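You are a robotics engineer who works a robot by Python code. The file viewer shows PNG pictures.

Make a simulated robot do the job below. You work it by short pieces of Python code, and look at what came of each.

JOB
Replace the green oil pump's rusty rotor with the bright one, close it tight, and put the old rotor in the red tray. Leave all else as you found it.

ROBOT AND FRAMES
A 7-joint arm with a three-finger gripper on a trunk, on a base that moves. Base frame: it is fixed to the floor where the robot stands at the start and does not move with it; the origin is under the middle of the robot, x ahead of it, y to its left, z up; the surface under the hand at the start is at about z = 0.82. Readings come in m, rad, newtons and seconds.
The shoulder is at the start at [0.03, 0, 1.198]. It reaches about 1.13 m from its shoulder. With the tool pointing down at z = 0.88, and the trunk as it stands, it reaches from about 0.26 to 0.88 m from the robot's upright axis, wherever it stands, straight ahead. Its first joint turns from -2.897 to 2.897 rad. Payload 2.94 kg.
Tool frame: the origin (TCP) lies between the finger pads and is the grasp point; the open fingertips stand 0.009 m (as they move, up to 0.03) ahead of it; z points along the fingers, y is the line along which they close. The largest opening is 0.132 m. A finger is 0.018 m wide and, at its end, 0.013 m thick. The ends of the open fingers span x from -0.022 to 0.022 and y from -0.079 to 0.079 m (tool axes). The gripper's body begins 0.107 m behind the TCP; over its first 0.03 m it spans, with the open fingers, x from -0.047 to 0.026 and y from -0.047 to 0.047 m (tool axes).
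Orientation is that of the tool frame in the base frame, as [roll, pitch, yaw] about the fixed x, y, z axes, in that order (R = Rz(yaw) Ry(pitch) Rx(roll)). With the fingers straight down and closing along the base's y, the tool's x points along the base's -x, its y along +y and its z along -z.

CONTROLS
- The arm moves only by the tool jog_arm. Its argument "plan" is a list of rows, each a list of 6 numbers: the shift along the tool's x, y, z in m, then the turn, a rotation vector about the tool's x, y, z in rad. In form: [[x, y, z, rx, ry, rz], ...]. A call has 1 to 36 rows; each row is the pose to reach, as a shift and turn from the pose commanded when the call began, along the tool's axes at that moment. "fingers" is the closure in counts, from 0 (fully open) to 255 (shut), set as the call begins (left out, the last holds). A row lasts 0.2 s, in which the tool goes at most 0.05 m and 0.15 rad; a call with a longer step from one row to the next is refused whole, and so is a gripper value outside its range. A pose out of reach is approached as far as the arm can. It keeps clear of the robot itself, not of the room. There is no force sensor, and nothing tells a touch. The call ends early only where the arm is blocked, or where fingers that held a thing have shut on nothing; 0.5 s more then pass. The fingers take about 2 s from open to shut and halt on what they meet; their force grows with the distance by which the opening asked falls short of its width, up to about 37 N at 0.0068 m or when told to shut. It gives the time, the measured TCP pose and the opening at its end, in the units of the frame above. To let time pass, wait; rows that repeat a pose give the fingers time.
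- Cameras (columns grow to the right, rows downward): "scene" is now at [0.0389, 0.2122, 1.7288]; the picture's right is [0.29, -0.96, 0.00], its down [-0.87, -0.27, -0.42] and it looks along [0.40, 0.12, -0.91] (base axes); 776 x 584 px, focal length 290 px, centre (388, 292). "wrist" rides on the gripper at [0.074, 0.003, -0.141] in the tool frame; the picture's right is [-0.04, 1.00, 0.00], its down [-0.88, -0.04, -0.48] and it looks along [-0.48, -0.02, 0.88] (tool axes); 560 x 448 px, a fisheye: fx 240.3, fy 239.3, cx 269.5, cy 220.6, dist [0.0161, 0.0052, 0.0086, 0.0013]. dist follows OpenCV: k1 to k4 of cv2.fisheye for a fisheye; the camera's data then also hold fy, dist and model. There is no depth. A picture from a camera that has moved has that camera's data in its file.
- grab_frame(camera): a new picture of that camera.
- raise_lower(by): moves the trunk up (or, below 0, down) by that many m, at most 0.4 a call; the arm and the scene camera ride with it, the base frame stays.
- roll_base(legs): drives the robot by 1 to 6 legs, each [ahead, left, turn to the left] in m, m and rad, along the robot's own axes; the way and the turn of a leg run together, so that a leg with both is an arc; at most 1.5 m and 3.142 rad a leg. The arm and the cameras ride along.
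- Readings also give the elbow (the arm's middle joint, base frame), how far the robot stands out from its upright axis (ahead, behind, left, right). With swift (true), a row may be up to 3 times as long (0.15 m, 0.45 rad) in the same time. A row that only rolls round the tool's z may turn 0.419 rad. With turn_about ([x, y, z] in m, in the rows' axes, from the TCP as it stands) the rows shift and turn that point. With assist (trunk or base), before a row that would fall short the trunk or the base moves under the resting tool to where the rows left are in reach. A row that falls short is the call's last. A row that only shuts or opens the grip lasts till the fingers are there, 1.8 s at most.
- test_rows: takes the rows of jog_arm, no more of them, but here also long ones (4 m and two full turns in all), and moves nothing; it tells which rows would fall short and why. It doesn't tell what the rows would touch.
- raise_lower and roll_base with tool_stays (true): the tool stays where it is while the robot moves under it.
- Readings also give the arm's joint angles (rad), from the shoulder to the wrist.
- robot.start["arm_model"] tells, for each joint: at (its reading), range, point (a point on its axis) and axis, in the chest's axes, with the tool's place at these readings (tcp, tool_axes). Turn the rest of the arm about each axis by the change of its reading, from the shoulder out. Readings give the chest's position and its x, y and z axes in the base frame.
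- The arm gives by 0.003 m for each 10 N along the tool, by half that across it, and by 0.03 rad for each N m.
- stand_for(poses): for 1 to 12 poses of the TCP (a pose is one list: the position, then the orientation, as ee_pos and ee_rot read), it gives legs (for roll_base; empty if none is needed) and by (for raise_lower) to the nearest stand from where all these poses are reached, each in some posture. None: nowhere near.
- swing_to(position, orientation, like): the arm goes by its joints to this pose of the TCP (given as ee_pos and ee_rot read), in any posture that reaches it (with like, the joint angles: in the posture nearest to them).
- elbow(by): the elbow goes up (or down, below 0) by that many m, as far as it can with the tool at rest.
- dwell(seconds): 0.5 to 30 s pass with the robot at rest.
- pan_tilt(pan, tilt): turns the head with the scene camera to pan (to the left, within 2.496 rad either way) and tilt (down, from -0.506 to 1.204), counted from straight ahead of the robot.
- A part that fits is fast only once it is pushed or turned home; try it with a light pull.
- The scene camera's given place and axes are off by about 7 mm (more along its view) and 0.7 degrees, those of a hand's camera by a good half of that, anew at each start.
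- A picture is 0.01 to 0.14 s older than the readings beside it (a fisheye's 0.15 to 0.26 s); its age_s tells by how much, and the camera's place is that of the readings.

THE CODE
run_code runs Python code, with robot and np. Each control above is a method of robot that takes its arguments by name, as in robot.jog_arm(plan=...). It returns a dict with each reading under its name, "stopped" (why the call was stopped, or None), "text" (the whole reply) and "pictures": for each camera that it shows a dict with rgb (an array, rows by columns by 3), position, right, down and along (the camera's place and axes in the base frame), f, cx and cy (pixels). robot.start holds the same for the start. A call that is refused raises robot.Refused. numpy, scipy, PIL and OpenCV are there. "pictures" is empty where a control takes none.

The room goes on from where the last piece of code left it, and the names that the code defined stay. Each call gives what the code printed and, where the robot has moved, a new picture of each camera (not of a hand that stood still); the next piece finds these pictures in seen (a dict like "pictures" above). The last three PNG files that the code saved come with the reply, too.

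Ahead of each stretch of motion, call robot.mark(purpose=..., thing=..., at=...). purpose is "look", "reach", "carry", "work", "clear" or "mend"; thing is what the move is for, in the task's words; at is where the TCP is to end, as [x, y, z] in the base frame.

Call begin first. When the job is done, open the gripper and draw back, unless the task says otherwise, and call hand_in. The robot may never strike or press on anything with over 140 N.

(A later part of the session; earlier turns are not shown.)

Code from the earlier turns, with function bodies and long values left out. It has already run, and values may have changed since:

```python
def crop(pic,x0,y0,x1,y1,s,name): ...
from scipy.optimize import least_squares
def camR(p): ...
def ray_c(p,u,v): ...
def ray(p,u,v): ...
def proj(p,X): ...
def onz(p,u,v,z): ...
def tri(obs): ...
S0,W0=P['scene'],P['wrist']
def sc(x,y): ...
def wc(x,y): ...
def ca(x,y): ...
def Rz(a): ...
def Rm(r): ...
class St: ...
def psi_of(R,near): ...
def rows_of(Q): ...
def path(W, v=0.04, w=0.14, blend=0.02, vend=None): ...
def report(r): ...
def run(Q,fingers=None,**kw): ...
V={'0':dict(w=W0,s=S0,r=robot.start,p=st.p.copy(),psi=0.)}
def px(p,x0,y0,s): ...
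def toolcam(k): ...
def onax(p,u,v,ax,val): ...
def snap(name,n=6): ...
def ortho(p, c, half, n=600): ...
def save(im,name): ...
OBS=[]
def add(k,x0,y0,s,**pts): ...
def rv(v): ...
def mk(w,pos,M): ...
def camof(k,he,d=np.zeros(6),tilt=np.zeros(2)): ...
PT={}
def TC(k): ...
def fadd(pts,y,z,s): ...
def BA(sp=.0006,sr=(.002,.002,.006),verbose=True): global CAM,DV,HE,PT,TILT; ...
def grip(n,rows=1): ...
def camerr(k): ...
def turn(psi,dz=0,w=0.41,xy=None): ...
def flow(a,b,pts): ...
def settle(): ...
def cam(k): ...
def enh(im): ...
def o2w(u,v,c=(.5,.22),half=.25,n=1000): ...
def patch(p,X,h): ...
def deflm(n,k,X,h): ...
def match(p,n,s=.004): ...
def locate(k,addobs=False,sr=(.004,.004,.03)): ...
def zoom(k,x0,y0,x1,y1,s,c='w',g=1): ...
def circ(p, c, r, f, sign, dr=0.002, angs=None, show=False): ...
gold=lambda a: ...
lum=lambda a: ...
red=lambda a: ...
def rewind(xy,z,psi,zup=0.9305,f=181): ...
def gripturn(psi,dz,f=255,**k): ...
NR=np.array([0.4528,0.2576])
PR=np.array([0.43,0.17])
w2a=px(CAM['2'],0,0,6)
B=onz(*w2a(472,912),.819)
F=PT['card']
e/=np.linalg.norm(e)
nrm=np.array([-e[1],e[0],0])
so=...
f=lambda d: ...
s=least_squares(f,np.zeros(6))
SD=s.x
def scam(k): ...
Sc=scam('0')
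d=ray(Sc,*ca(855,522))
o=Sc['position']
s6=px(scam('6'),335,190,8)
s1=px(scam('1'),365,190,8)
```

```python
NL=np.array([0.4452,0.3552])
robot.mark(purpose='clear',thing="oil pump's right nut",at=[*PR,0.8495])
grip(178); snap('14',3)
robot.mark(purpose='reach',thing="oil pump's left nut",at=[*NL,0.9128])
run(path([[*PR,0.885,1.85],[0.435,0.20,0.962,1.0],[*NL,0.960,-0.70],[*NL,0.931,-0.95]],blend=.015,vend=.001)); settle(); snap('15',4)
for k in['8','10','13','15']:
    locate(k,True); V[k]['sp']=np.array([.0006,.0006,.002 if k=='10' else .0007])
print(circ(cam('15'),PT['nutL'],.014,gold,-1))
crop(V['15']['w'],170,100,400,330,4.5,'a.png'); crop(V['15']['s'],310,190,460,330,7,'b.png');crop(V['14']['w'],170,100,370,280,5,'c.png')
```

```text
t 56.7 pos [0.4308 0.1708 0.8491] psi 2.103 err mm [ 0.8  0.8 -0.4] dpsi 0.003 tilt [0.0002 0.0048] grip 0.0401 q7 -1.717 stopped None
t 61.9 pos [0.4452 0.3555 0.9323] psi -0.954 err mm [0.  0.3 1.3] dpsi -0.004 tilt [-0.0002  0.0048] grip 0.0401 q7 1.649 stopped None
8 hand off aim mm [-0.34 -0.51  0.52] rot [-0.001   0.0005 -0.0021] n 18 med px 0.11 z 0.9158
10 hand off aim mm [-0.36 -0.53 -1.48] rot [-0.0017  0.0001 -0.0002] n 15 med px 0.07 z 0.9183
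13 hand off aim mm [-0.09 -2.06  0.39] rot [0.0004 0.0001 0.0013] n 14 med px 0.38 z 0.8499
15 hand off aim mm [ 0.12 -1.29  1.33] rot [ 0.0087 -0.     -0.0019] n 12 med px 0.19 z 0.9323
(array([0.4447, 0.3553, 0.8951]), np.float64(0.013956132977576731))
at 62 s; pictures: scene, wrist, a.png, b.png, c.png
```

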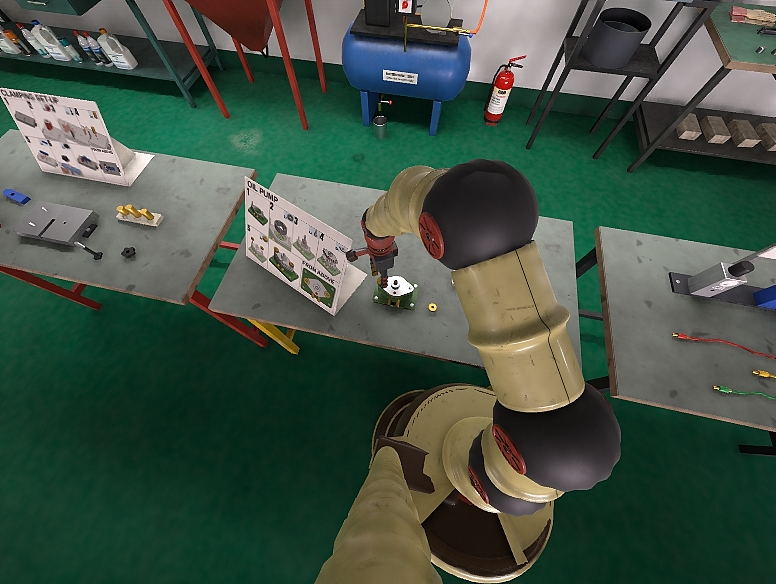

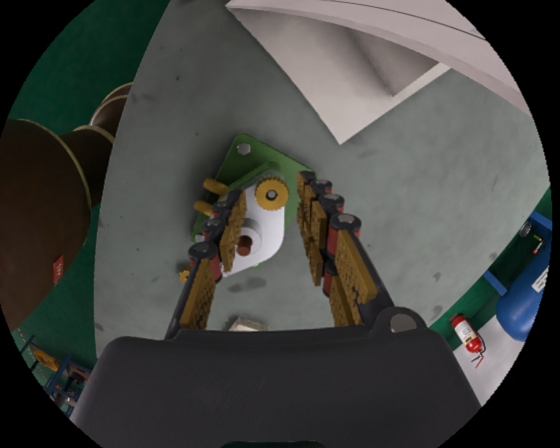

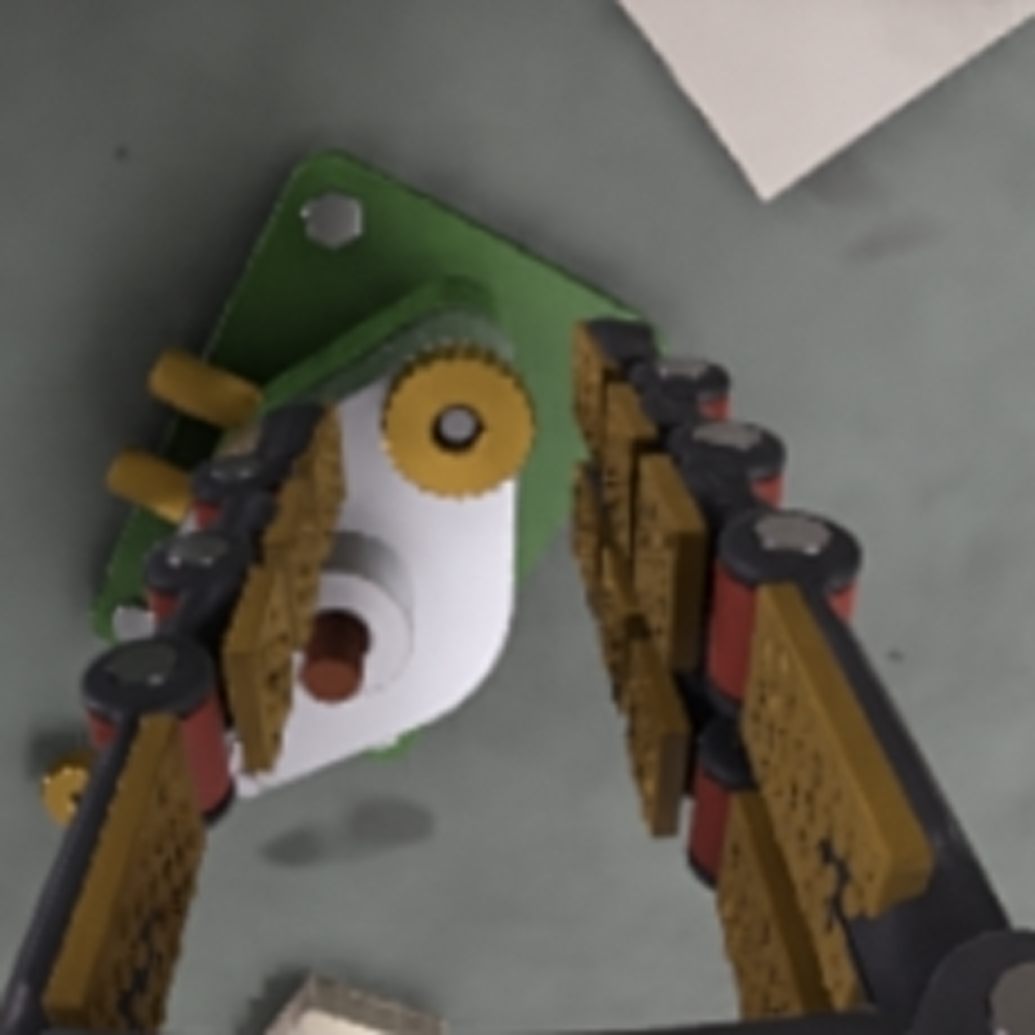

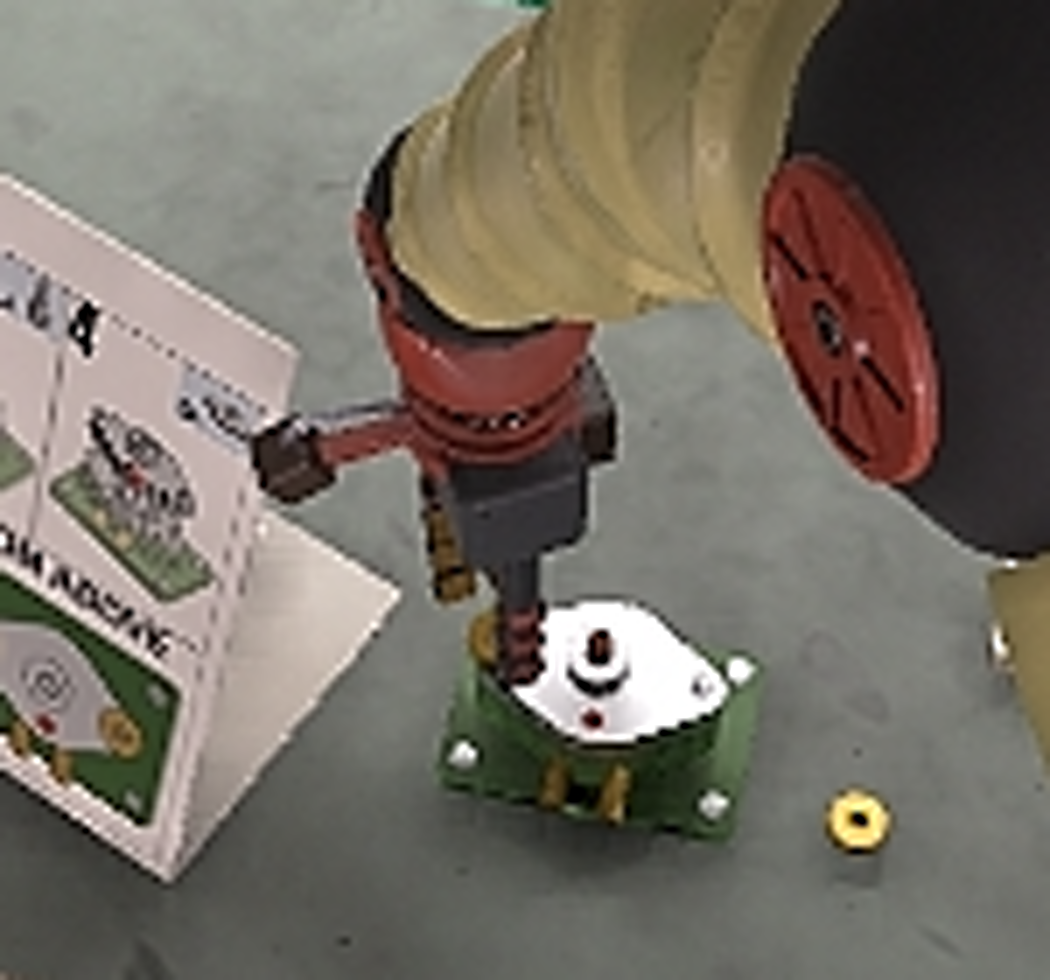

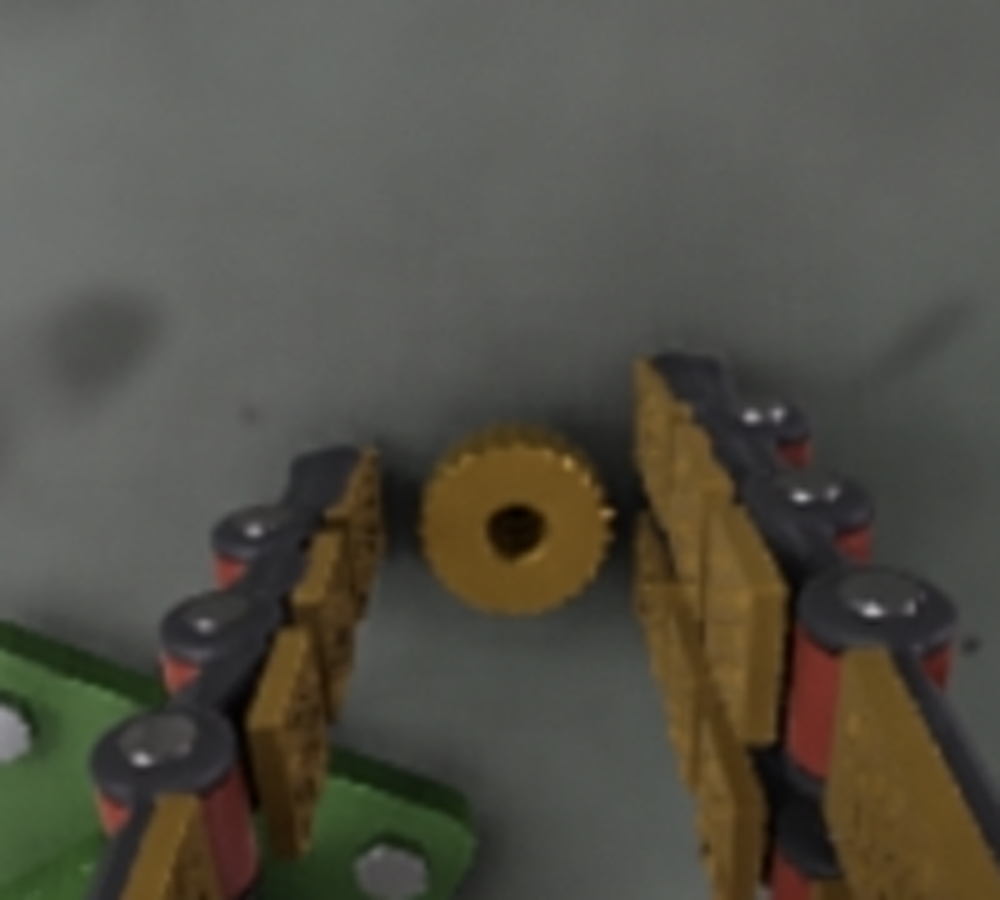

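```python
add('15',170,100,4.5,nutL=(459,428),shaft=(332,673))
OBS.append(('13','kFL',102,68.5))
BA()
for k in['3','4','8','10','12','13','15']: print(k,(np.r_[V[k]['p']]+DV[k][:3]))
```

```text
HE [-0.0011 -0.0013 -0.0029  0.0002  0.0058 -0.0001] sd [0.0003 0.0003 0.0007 0.0008 0.0009 0.0026] tilt [ 0.0003 -0.0003] [0.0011 0.0011] cost 163.42657945267882
0 [ 0.0001  0.0001 -0.0011 -0.0023 -0.0001 -0.    ] rms px 0.19
1 [-0.0002  0.0007 -0.0018 -0.0008  0.0001  0.0006] rms px 0.18
2 [-0.0002 -0.0004  0.0008  0.0014  0.0012  0.0145] rms px 0.12
3 [ 0.0006  0.0012  0.0031 -0.0003  0.0001 -0.004 ] rms px 0.10
4 [ 0.0001  0.0004  0.0004 -0.0012  0.0006 -0.0039] rms px 0.11
5 [-0.0005  0.0001  0.      0.0016 -0.0003 -0.1049] rms px 0.13
6 [ 0.0001  0.0002 -0.0015  0.0018  0.0002  0.0001] rms px 0.11
8 [-0.0003 -0.0001  0.0001 -0.0011  0.0011 -0.0025] rms px 0.06
10 [-0.0003 -0.0002 -0.0018 -0.0007  0.0005 -0.0006] rms px 0.07
13 [-0.0001 -0.0012  0.0002 -0.0018 -0.0014  0.0017] rms px 0.31
15 [ 0.0001 -0.0005  0.0008  0.0056 -0.0023 -0.0014] rms px 0.20
bFL [0.4817 0.3679 0.8314] [0.0004 0.0005 0.001 ]
bFR [0.4908 0.2445 0.8308] [0.0003 0.0003 0.0009]
bNL [0.4075 0.362  0.8308] [0.0005 0.0005 0.0011]
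bNR [0.4165 0.2385 0.831 ] [0.0003 0.0003 0.0009]
boss [0.4488 0.3066 0.896 ] [0.0003 0.0003 0.0008]
card [0.4922 0.4216 0.8189] [0.0006 0.0006 0.001 ]
dot [0.4231 0.3015 0.8795] [0.0004 0.0003 0.0008]
hole [0.5706 0.0248 0.8335] [0.0007 0.0009 0.001 ]
kFL [0.5912 0.1273 0.8335] [0.0005 0.0006 0.0009]
kFR [ 0.6011 -0.0028  0.8342] [0.0008 0.001  0.001 ]
kNL [0.5349 0.1233 0.8357] [0.0005 0.0006 0.0011]
kNR [ 0.5461 -0.0065  0.834 ] [0.0008 0.001  0.0011]
newtop [0.5655 0.0953 0.894 ] [0.0006 0.0006 0.0009]
nutL [0.445  0.3556 0.895 ] [0.0004 0.0004 0.0008]
nutR [0.4524 0.2573 0.8948] [0.0003 0.0003 0.0008]
shaft [0.4486 0.3065 0.9108] [0.0003 0.0003 0.0008]
t0 [0.3544 0.3473 0.8163] [0.0005 0.0005 0.001 ]
t1 [0.3434 0.1555 0.8159] [0.0005 0.0005 0.0009]
t10 [0.4998 0.1763 0.8156] [0.0003 0.0004 0.0009]
t11 [0.5271 0.4342 0.8167] [0.0006 0.0007 0.001 ]
t12 [0.6568 0.1433 0.8165] [0.0007 0.0007 0.0009]
t13 [0.4789 0.085  0.8161] [0.0005 0.0006 0.0009]
t15 [0.6829 0.1973 0.8165] [0.0007 0.0007 0.001 ]
t2 [0.3051 0.1947 0.8166] [0.0007 0.0006 0.001 ]
t3 [0.3044 0.3913 0.8164] [0.0008 0.0006 0.001 ]
t4 [0.472 0.176 0.816] [0.0003 0.0004 0.0009]
t5 [0.6152 0.3418 0.8165] [0.0006 0.0006 0.001 ]
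t6 [0.6297 0.3236 0.8163] [0.0007 0.0006 0.001 ]
t7 [0.3847 0.1156 0.8152] [0.0005 0.0006 0.001 ]
t8 [0.3478 0.0994 0.8159] [0.0006 0.0006 0.0009]
t9 [0.5194 0.2038 0.8157] [0.0003 0.0004 0.001 ]
3 [0.4532 0.2586 0.9156]
4 [0.4527 0.2578 0.9129]
8 [0.4521 0.257  0.9154]
10 [0.4525 0.2574 0.918 ]
Traceback (most recent call last):
  File "code26", line 5, in <module>
    for k in['3','4','8','10','12','13','15']: print(k,(np.r_[V[k]['p']]+DV[k][:3]))
                                                                         ~~^^^
KeyError: '12'
at 62 s; pictures: none, as the robot has not moved
```

```python
NL=np.array([0.4451,0.3560])
robot.mark(purpose='reach',thing="oil pump's left nut",at=[*NL,0.9125])
run(path([[*NL,0.9125,-0.98]]))
robot.mark(purpose='work',thing="oil pump's left nut",at=[*NL,0.9145])
gripturn(3.66,.002); settle(); snap('16',4); locate('16')
crop(V['16']['s'],310,190,460,330,7,'b.png')
save(np.hstack([zoom(k,247,178,297,230,10,g=1.5) for k in ['4','6','16']]),'a.png')
```

```text
t 63.2 pos [0.4454 0.3565 0.9129] psi -0.981 err mm [0.3 0.5 0.4] dpsi -0.001 tilt [0.0055 0.0037] grip 0.0401 q7 1.688 stopped None
t 67.2 pos [0.4455 0.3553 0.9144] psi 3.661 err mm [ 0.4 -0.7 -0.1] dpsi 0.001 tilt [ 0.0039 -0.0008] grip 0.0266 q7 -2.95 stopped None
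16 hand off aim mm [ 0.05 -0.51 -1.03] rot [-0.0008 -0.0023  0.0026] n 17 med px 0.15 z 0.9135
at 68 s; pictures: scene, wrist, b.png, a.png
```

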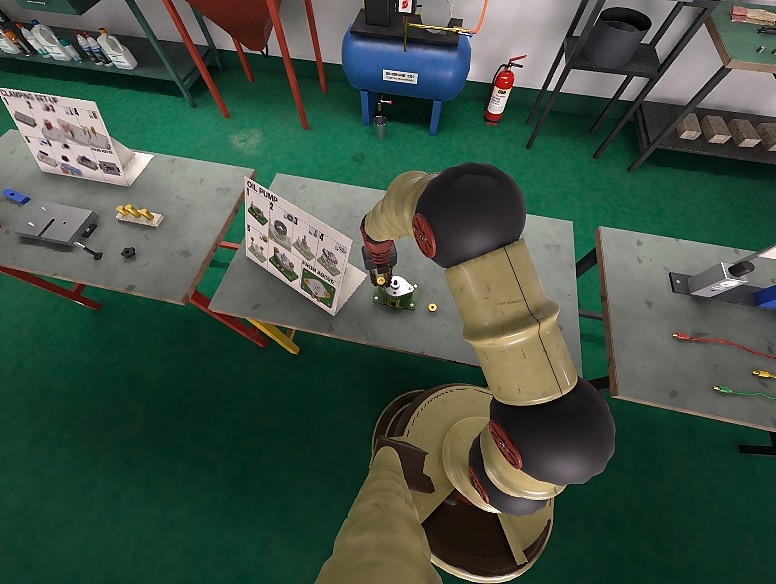

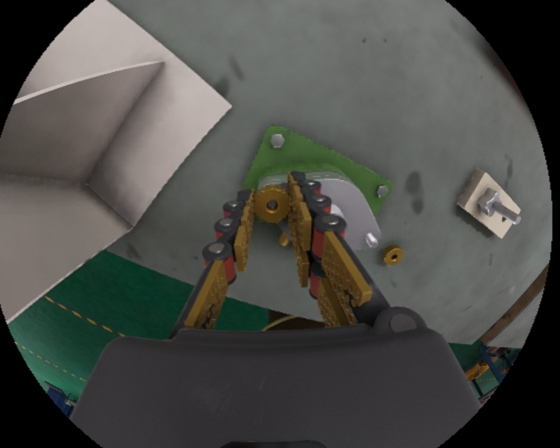

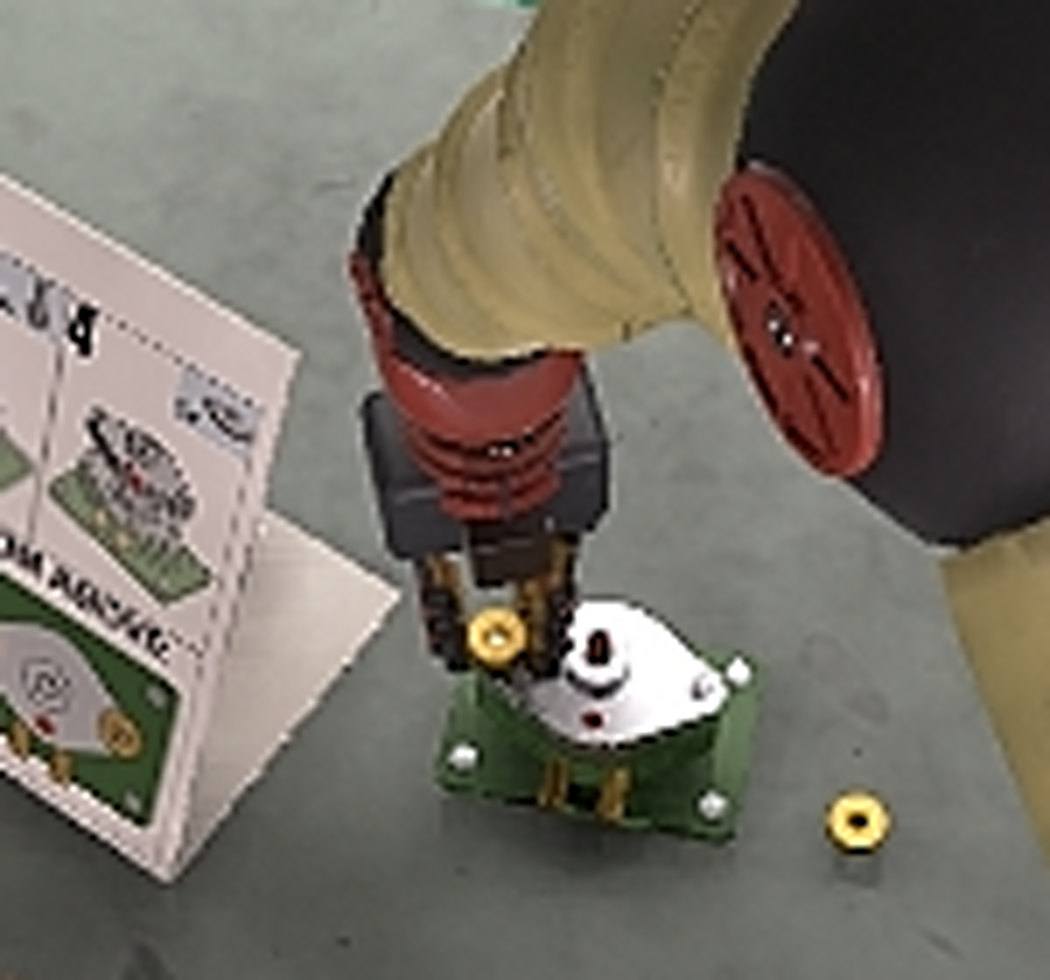

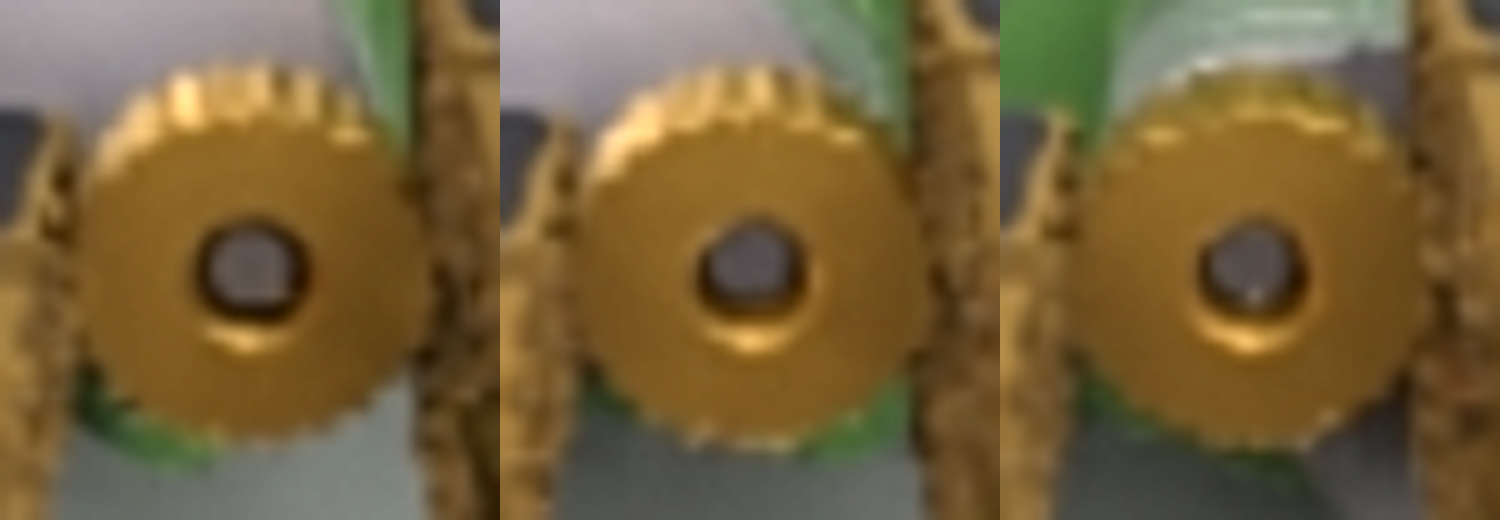

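```python
turns=4.64/(2*np.pi)
for i in range(5):
    z=0.9125+turns*0.0014
    robot.mark(purpose='reach',thing="oil pump's left nut",at=[*NL,z])
    r=rewind(NL,z,-0.98,zup=.931,f=189 if i==0 else 187)
    if r['stopped']: break
    dz=.0015 if i<3 else .004
    robot.mark(purpose='work',thing="oil pump's left nut",at=[*NL,z+dz])
    end=3.60 if i<4 else 3.68
    r=gripturn(end,dz); turns+=(end+.98)/(2*np.pi); print('turns',turns)
    if r['stopped']: break
    if i>=3:
        settle(); k='17_%d'%i; snap(k,4); d=locate(k)
        if d[2]>-.001: break
save(np.hstack([zoom(q,247,178,297,230,10,g=1.5) for q in ['10','12',k]]),'a.png')
```

```text
t 71.8 pos [0.4442 0.3578 0.9144] psi -0.981 err mm [-0.9  1.8  0.9] dpsi -0.001 tilt [0.0033 0.0034] grip 0.0343 q7 1.693 stopped None
t 75.5 pos [0.4454 0.356  0.9143] psi 3.606 err mm [ 0.3  0.  -0.7] dpsi 0.006 tilt [ 0.0074 -0.0014] grip 0.0265 q7 -2.889 stopped None
turns 1.467408575307275
t 79.6 pos [0.4446 0.3579 0.9159] psi -0.982 err mm [-0.5  1.9  1.3] dpsi -0.002 tilt [-0.0041  0.0033] grip 0.0352 q7 1.679 stopped None
t 83.3 pos [0.4451 0.3576 0.9158] psi 3.606 err mm [ 0.   1.6 -0.3] dpsi 0.006 tilt [0.0033 0.0023] grip 0.0267 q7 -2.896 stopped None
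turns 2.1963382146681556
t 87.3 pos [0.4457 0.3552 0.9177] psi -0.980 err mm [ 0.6 -0.8  2.1] dpsi 0.000 tilt [-0.0013 -0.0009] grip 0.0351 q7 1.688 stopped None
t 91.3 pos [0.4458 0.3553 0.9182] psi 3.602 err mm [ 0.7 -0.7  1.1] dpsi 0.002 tilt [0.0024 0.0019] grip 0.0264 q7 -2.89 stopped None
turns 2.925267854029036
t 95.4 pos [0.4451 0.3559 0.9181] psi -0.985 err mm [ 0.  -0.1  1.5] dpsi -0.005 tilt [0.0022 0.0014] grip 0.0352 q7 1.693 stopped None
t 99.2 pos [0.447  0.3564 0.9182] psi 3.600 err mm [ 1.9  0.4 -2.4] dpsi -0.000 tilt [0.0061 0.0012] grip 0.0269 q7 -2.887 stopped None
turns 3.654197493389917
17_3 hand off aim mm [ 0.75 -0.18 -3.36] rot [ 0.0006 -0.0059  0.0024] n 17 med px 0.14 z 0.9172
t 104.5 pos [0.4464 0.356  0.919 ] psi -0.982 err mm [1.3 0.  1.4] dpsi -0.002 tilt [0.001  0.0031] grip 0.0353 q7 1.686 stopped None
t 108.8 pos [0.446  0.356  0.9227] psi 3.675 err mm [0.9 0.  1.1] dpsi -0.005 tilt [-0.0006  0.005 ] grip 0.0267 q7 -2.976 stopped None
turns 4.395859528198149
17_4 hand off aim mm [-0.54 -0.77  0.53] rot [ 0.0023  0.0005 -0.0039] n 17 med px 0.16 z 0.9221
at 109 s; pictures: scene, wrist, a.png
```

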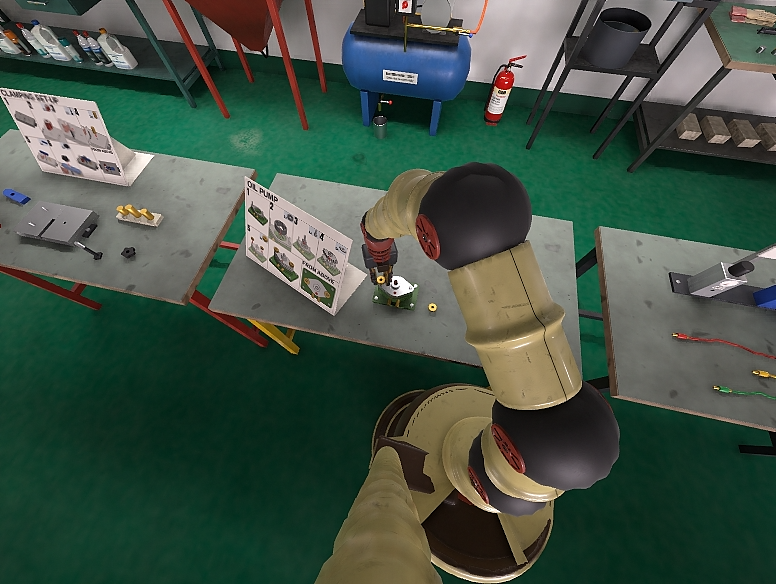

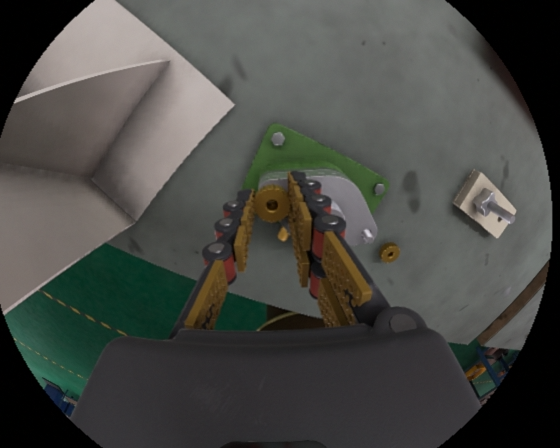

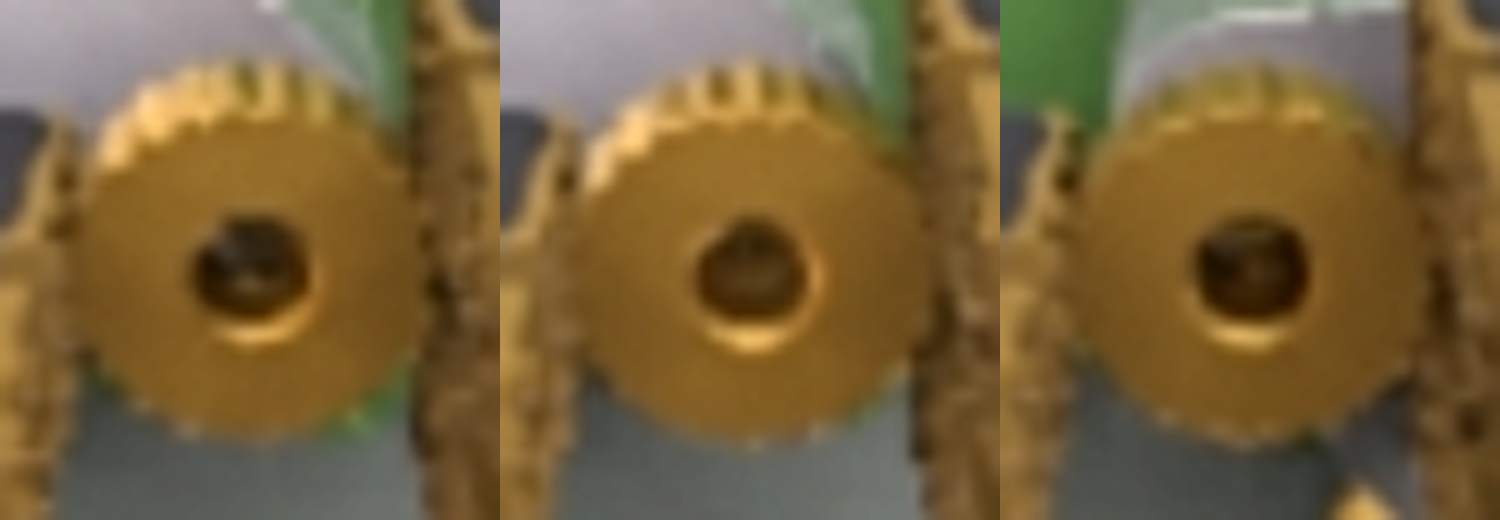

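```python
PL=np.array([0.55,0.33])
robot.mark(purpose='carry',thing="oil pump's left nut",at=[*PL,0.8497])
run(path([[*NL,0.944,3.62],[*PL,0.93,3.5],[*PL,0.8497,3.45]],blend=.012)); 
robot.mark(purpose='clear',thing="oil pump's left nut",at=[*PL,0.8497])
grip(172); snap('18',4); locate('18',True)
C=np.array([0.4487,0.3070])
robot.mark(purpose='reach',thing="oil pump's cover",at=[*C,0.9125])
run(path([[*PL,0.945,3.35],[*C,0.952,3.05],[*C,0.932,3.05]],blend=.02,vend=.001)); settle(); snap('19',4); locate('19',True)
crop(V['18']['w'],170,100,400,330,4.5,'a.png');crop(V['19']['w'],180,100,370,270,6,'b.png')
```

```text
t 111.6 pos [0.5495 0.3291 0.8518] psi 3.451 err mm [-0.5 -0.9  2.1] dpsi 0.001 tilt [0.0037 0.0049] grip 0.0267 q7 -2.896 stopped None
t 112.5 pos [0.5498 0.3294 0.8518] psi 3.451 err mm [-0.2 -0.6  2.1] dpsi 0.001 tilt [0.0018 0.0043] grip 0.043 q7 -2.894 stopped None
18 hand off aim mm [-0.94 -0.53  0.45] rot [ 0.0058 -0.0032  0.0007] n 10 med px 0.24 z 0.8502
t 114.9 pos [0.4476 0.3088 0.9345] psi 3.050 err mm [-1.1  1.8  2.5] dpsi -0.000 tilt [0.0031 0.0013] grip 0.043 q7 -2.416 stopped None
19 hand off aim mm [-0.53  0.78  1.19] rot [ 0.0003 -0.0019 -0.0012] n 17 med px 0.11 z 0.9332
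at 115 s; pictures: scene, wrist, a.png, b.png
```

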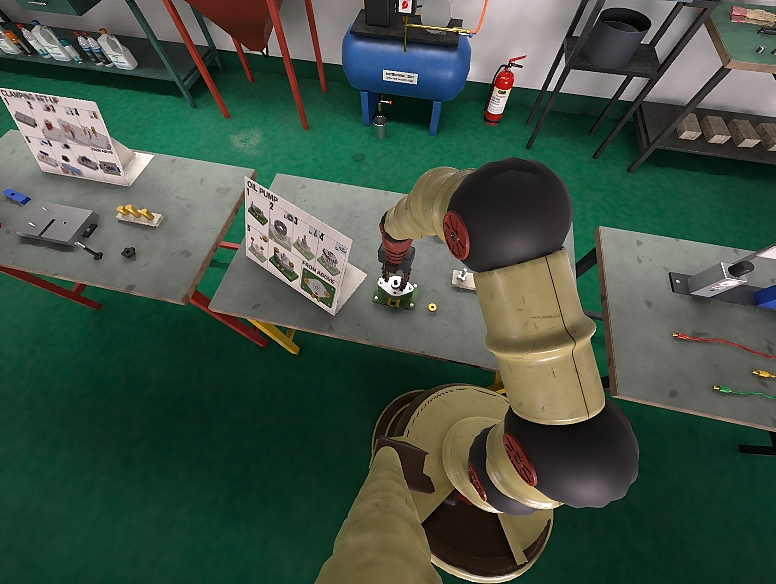

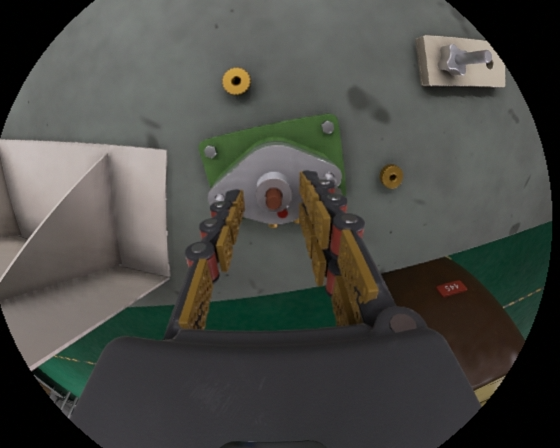

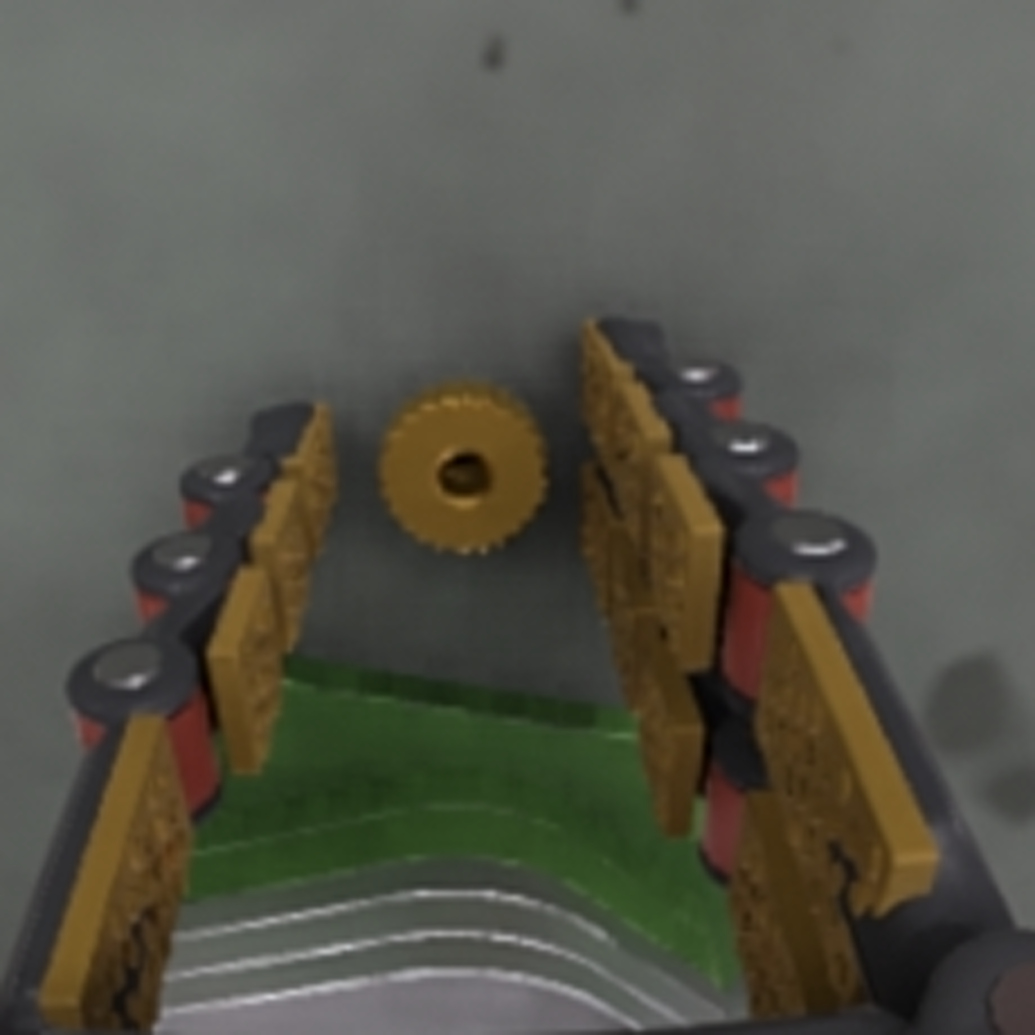

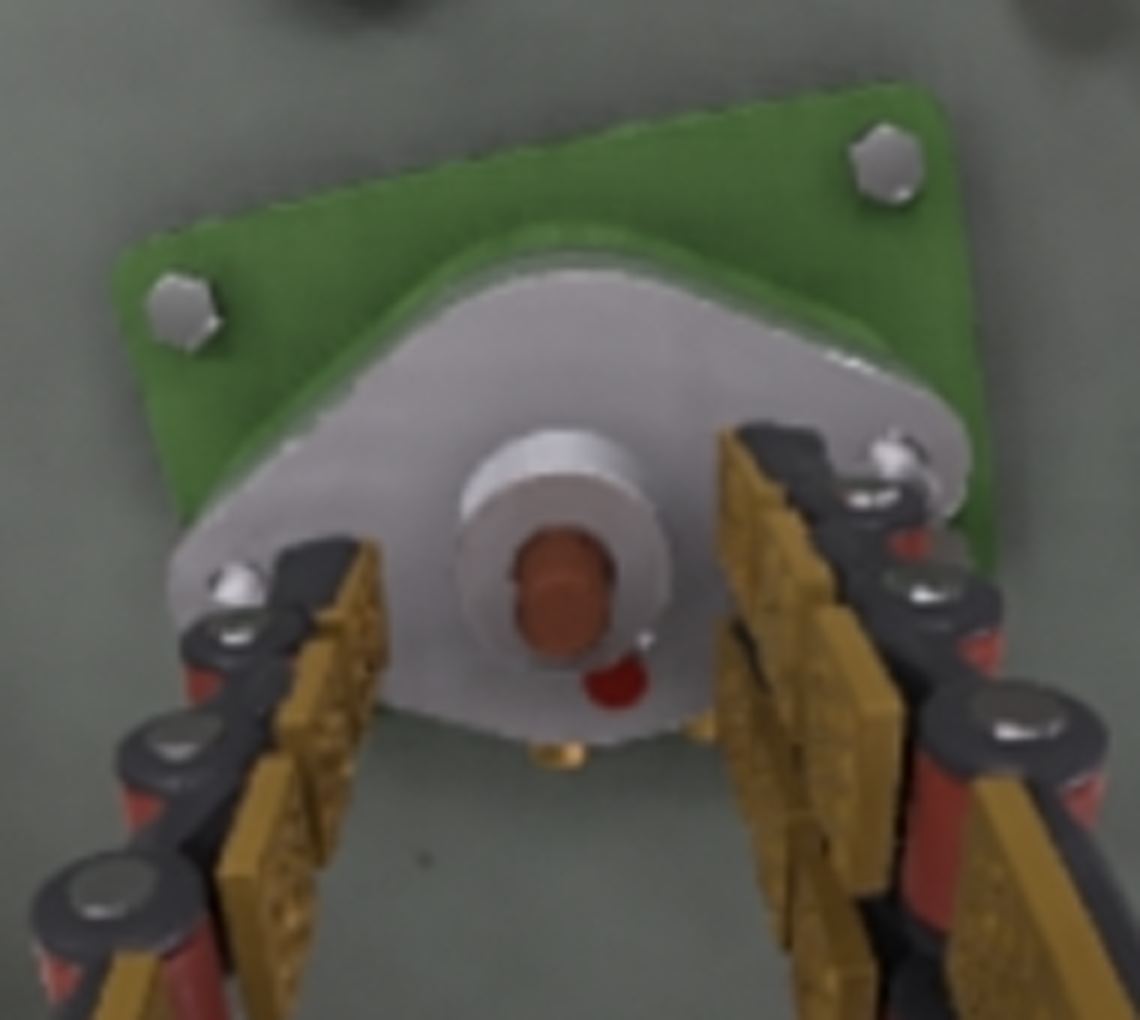

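```python
add('19',180,100,6,shaft=(561,617),boss=(562,573),dot=(616,679))
C=np.array([0.4489,0.3061])
run(path([[*C,0.912,3.05]])); grip(255); snap('20',4); locate('20')
crop(V['20']['w'],180,100,370,270,6,'b.png')
```

```text
t 116.3 pos [0.4486 0.3055 0.9135] psi 3.050 err mm [-0.3 -0.6  1.5] dpsi -0.000 tilt [0.0031 0.0013] grip 0.043 q7 -2.417 stopped None
t 117.4 pos [0.4487 0.3056 0.9131] psi 3.048 err mm [-0.2 -0.5  1.1] dpsi -0.002 tilt [-0.0021 -0.0014] grip 0.0295 q7 -2.416 stopped None
20 hand off aim mm [-1.09  0.84 -0.32] rot [-0.0045 -0.     -0.0017] n 13 med px 0.12 z 0.9117
at 117 s; pictures: scene, wrist, b.png
```

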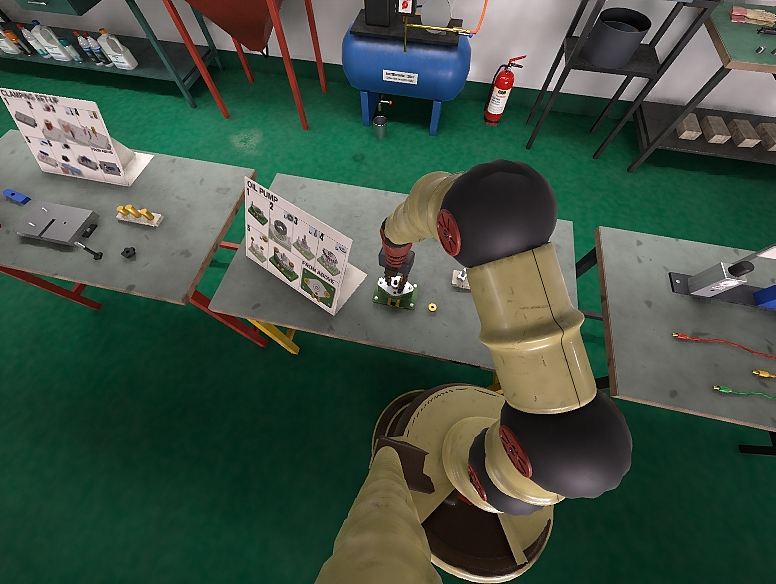

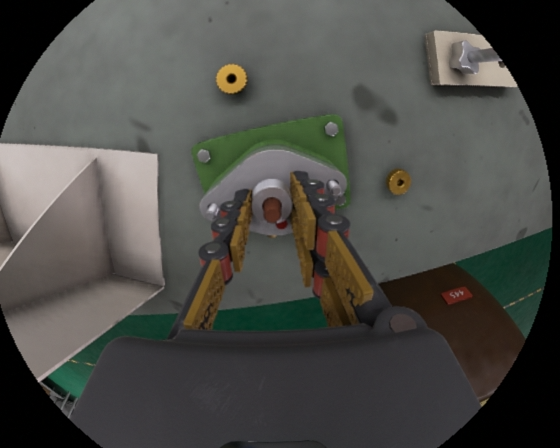

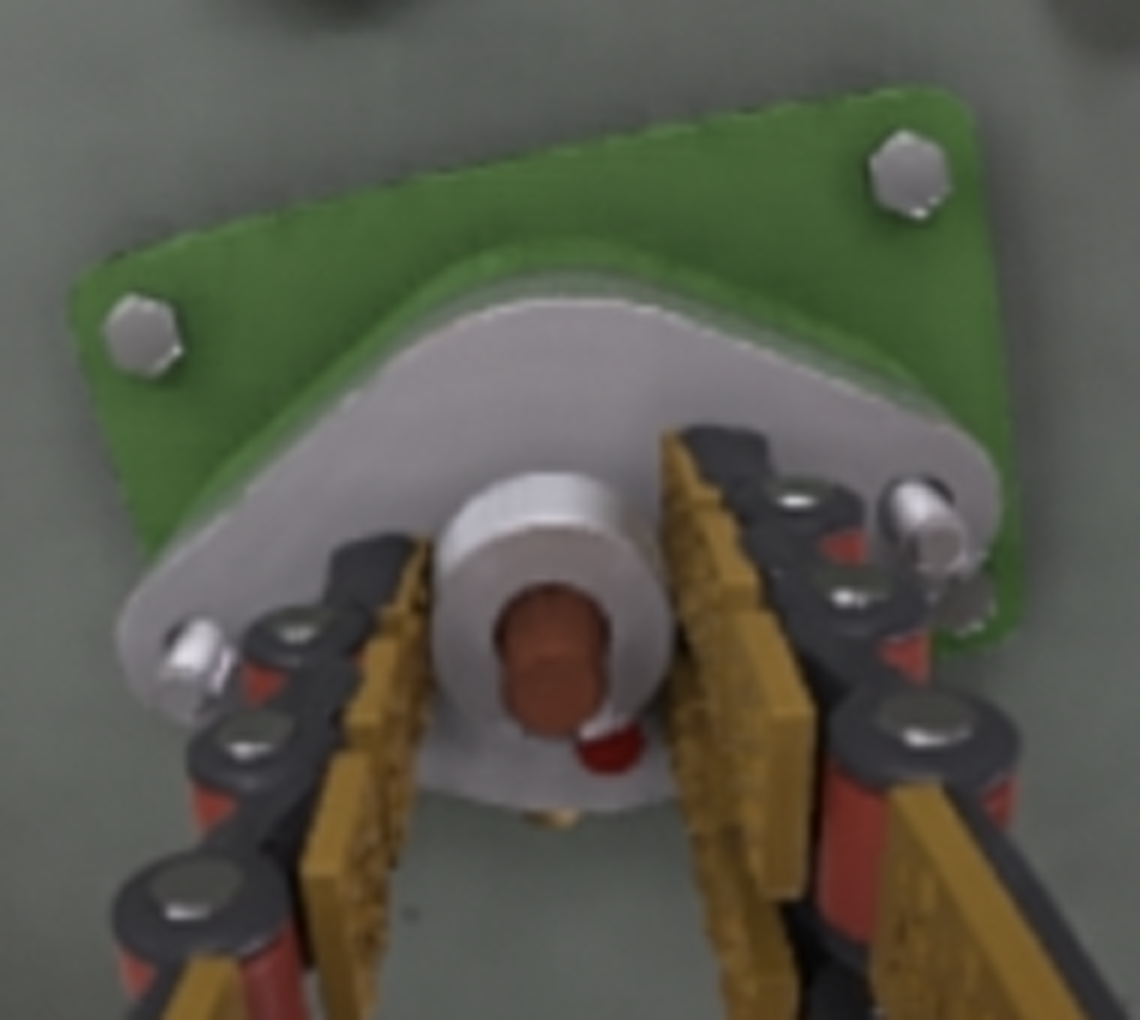

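```python
PC=np.array([0.595,0.235])
robot.mark(purpose='carry',thing="oil pump's cover",at=[*PC,0.86])
run(path([[*C,0.970,3.05]],v=.009)); settle(); snap('21',4); locate('21',True)
crop(V['21']['w'],180,100,370,270,6,'b.png'); crop(V['21']['s'],360,230,450,320,11,'a.png'); crop(V['13']['w'],130,220,280,350,7,'c.png')
```

```text
t 119.3 pos [0.4492 0.306  0.9709] psi 3.050 err mm [ 0.3 -0.1  0.9] dpsi -0.000 tilt [-0.0001 -0.0016] grip 0.0295 q7 -2.417 stopped None
21 hand off aim mm [-0.09  0.46 -0.29] rot [-0.003   0.0001 -0.0013] n 16 med px 0.15 z 0.9697
at 120 s; pictures: scene, wrist, b.png, a.png, c.png
```

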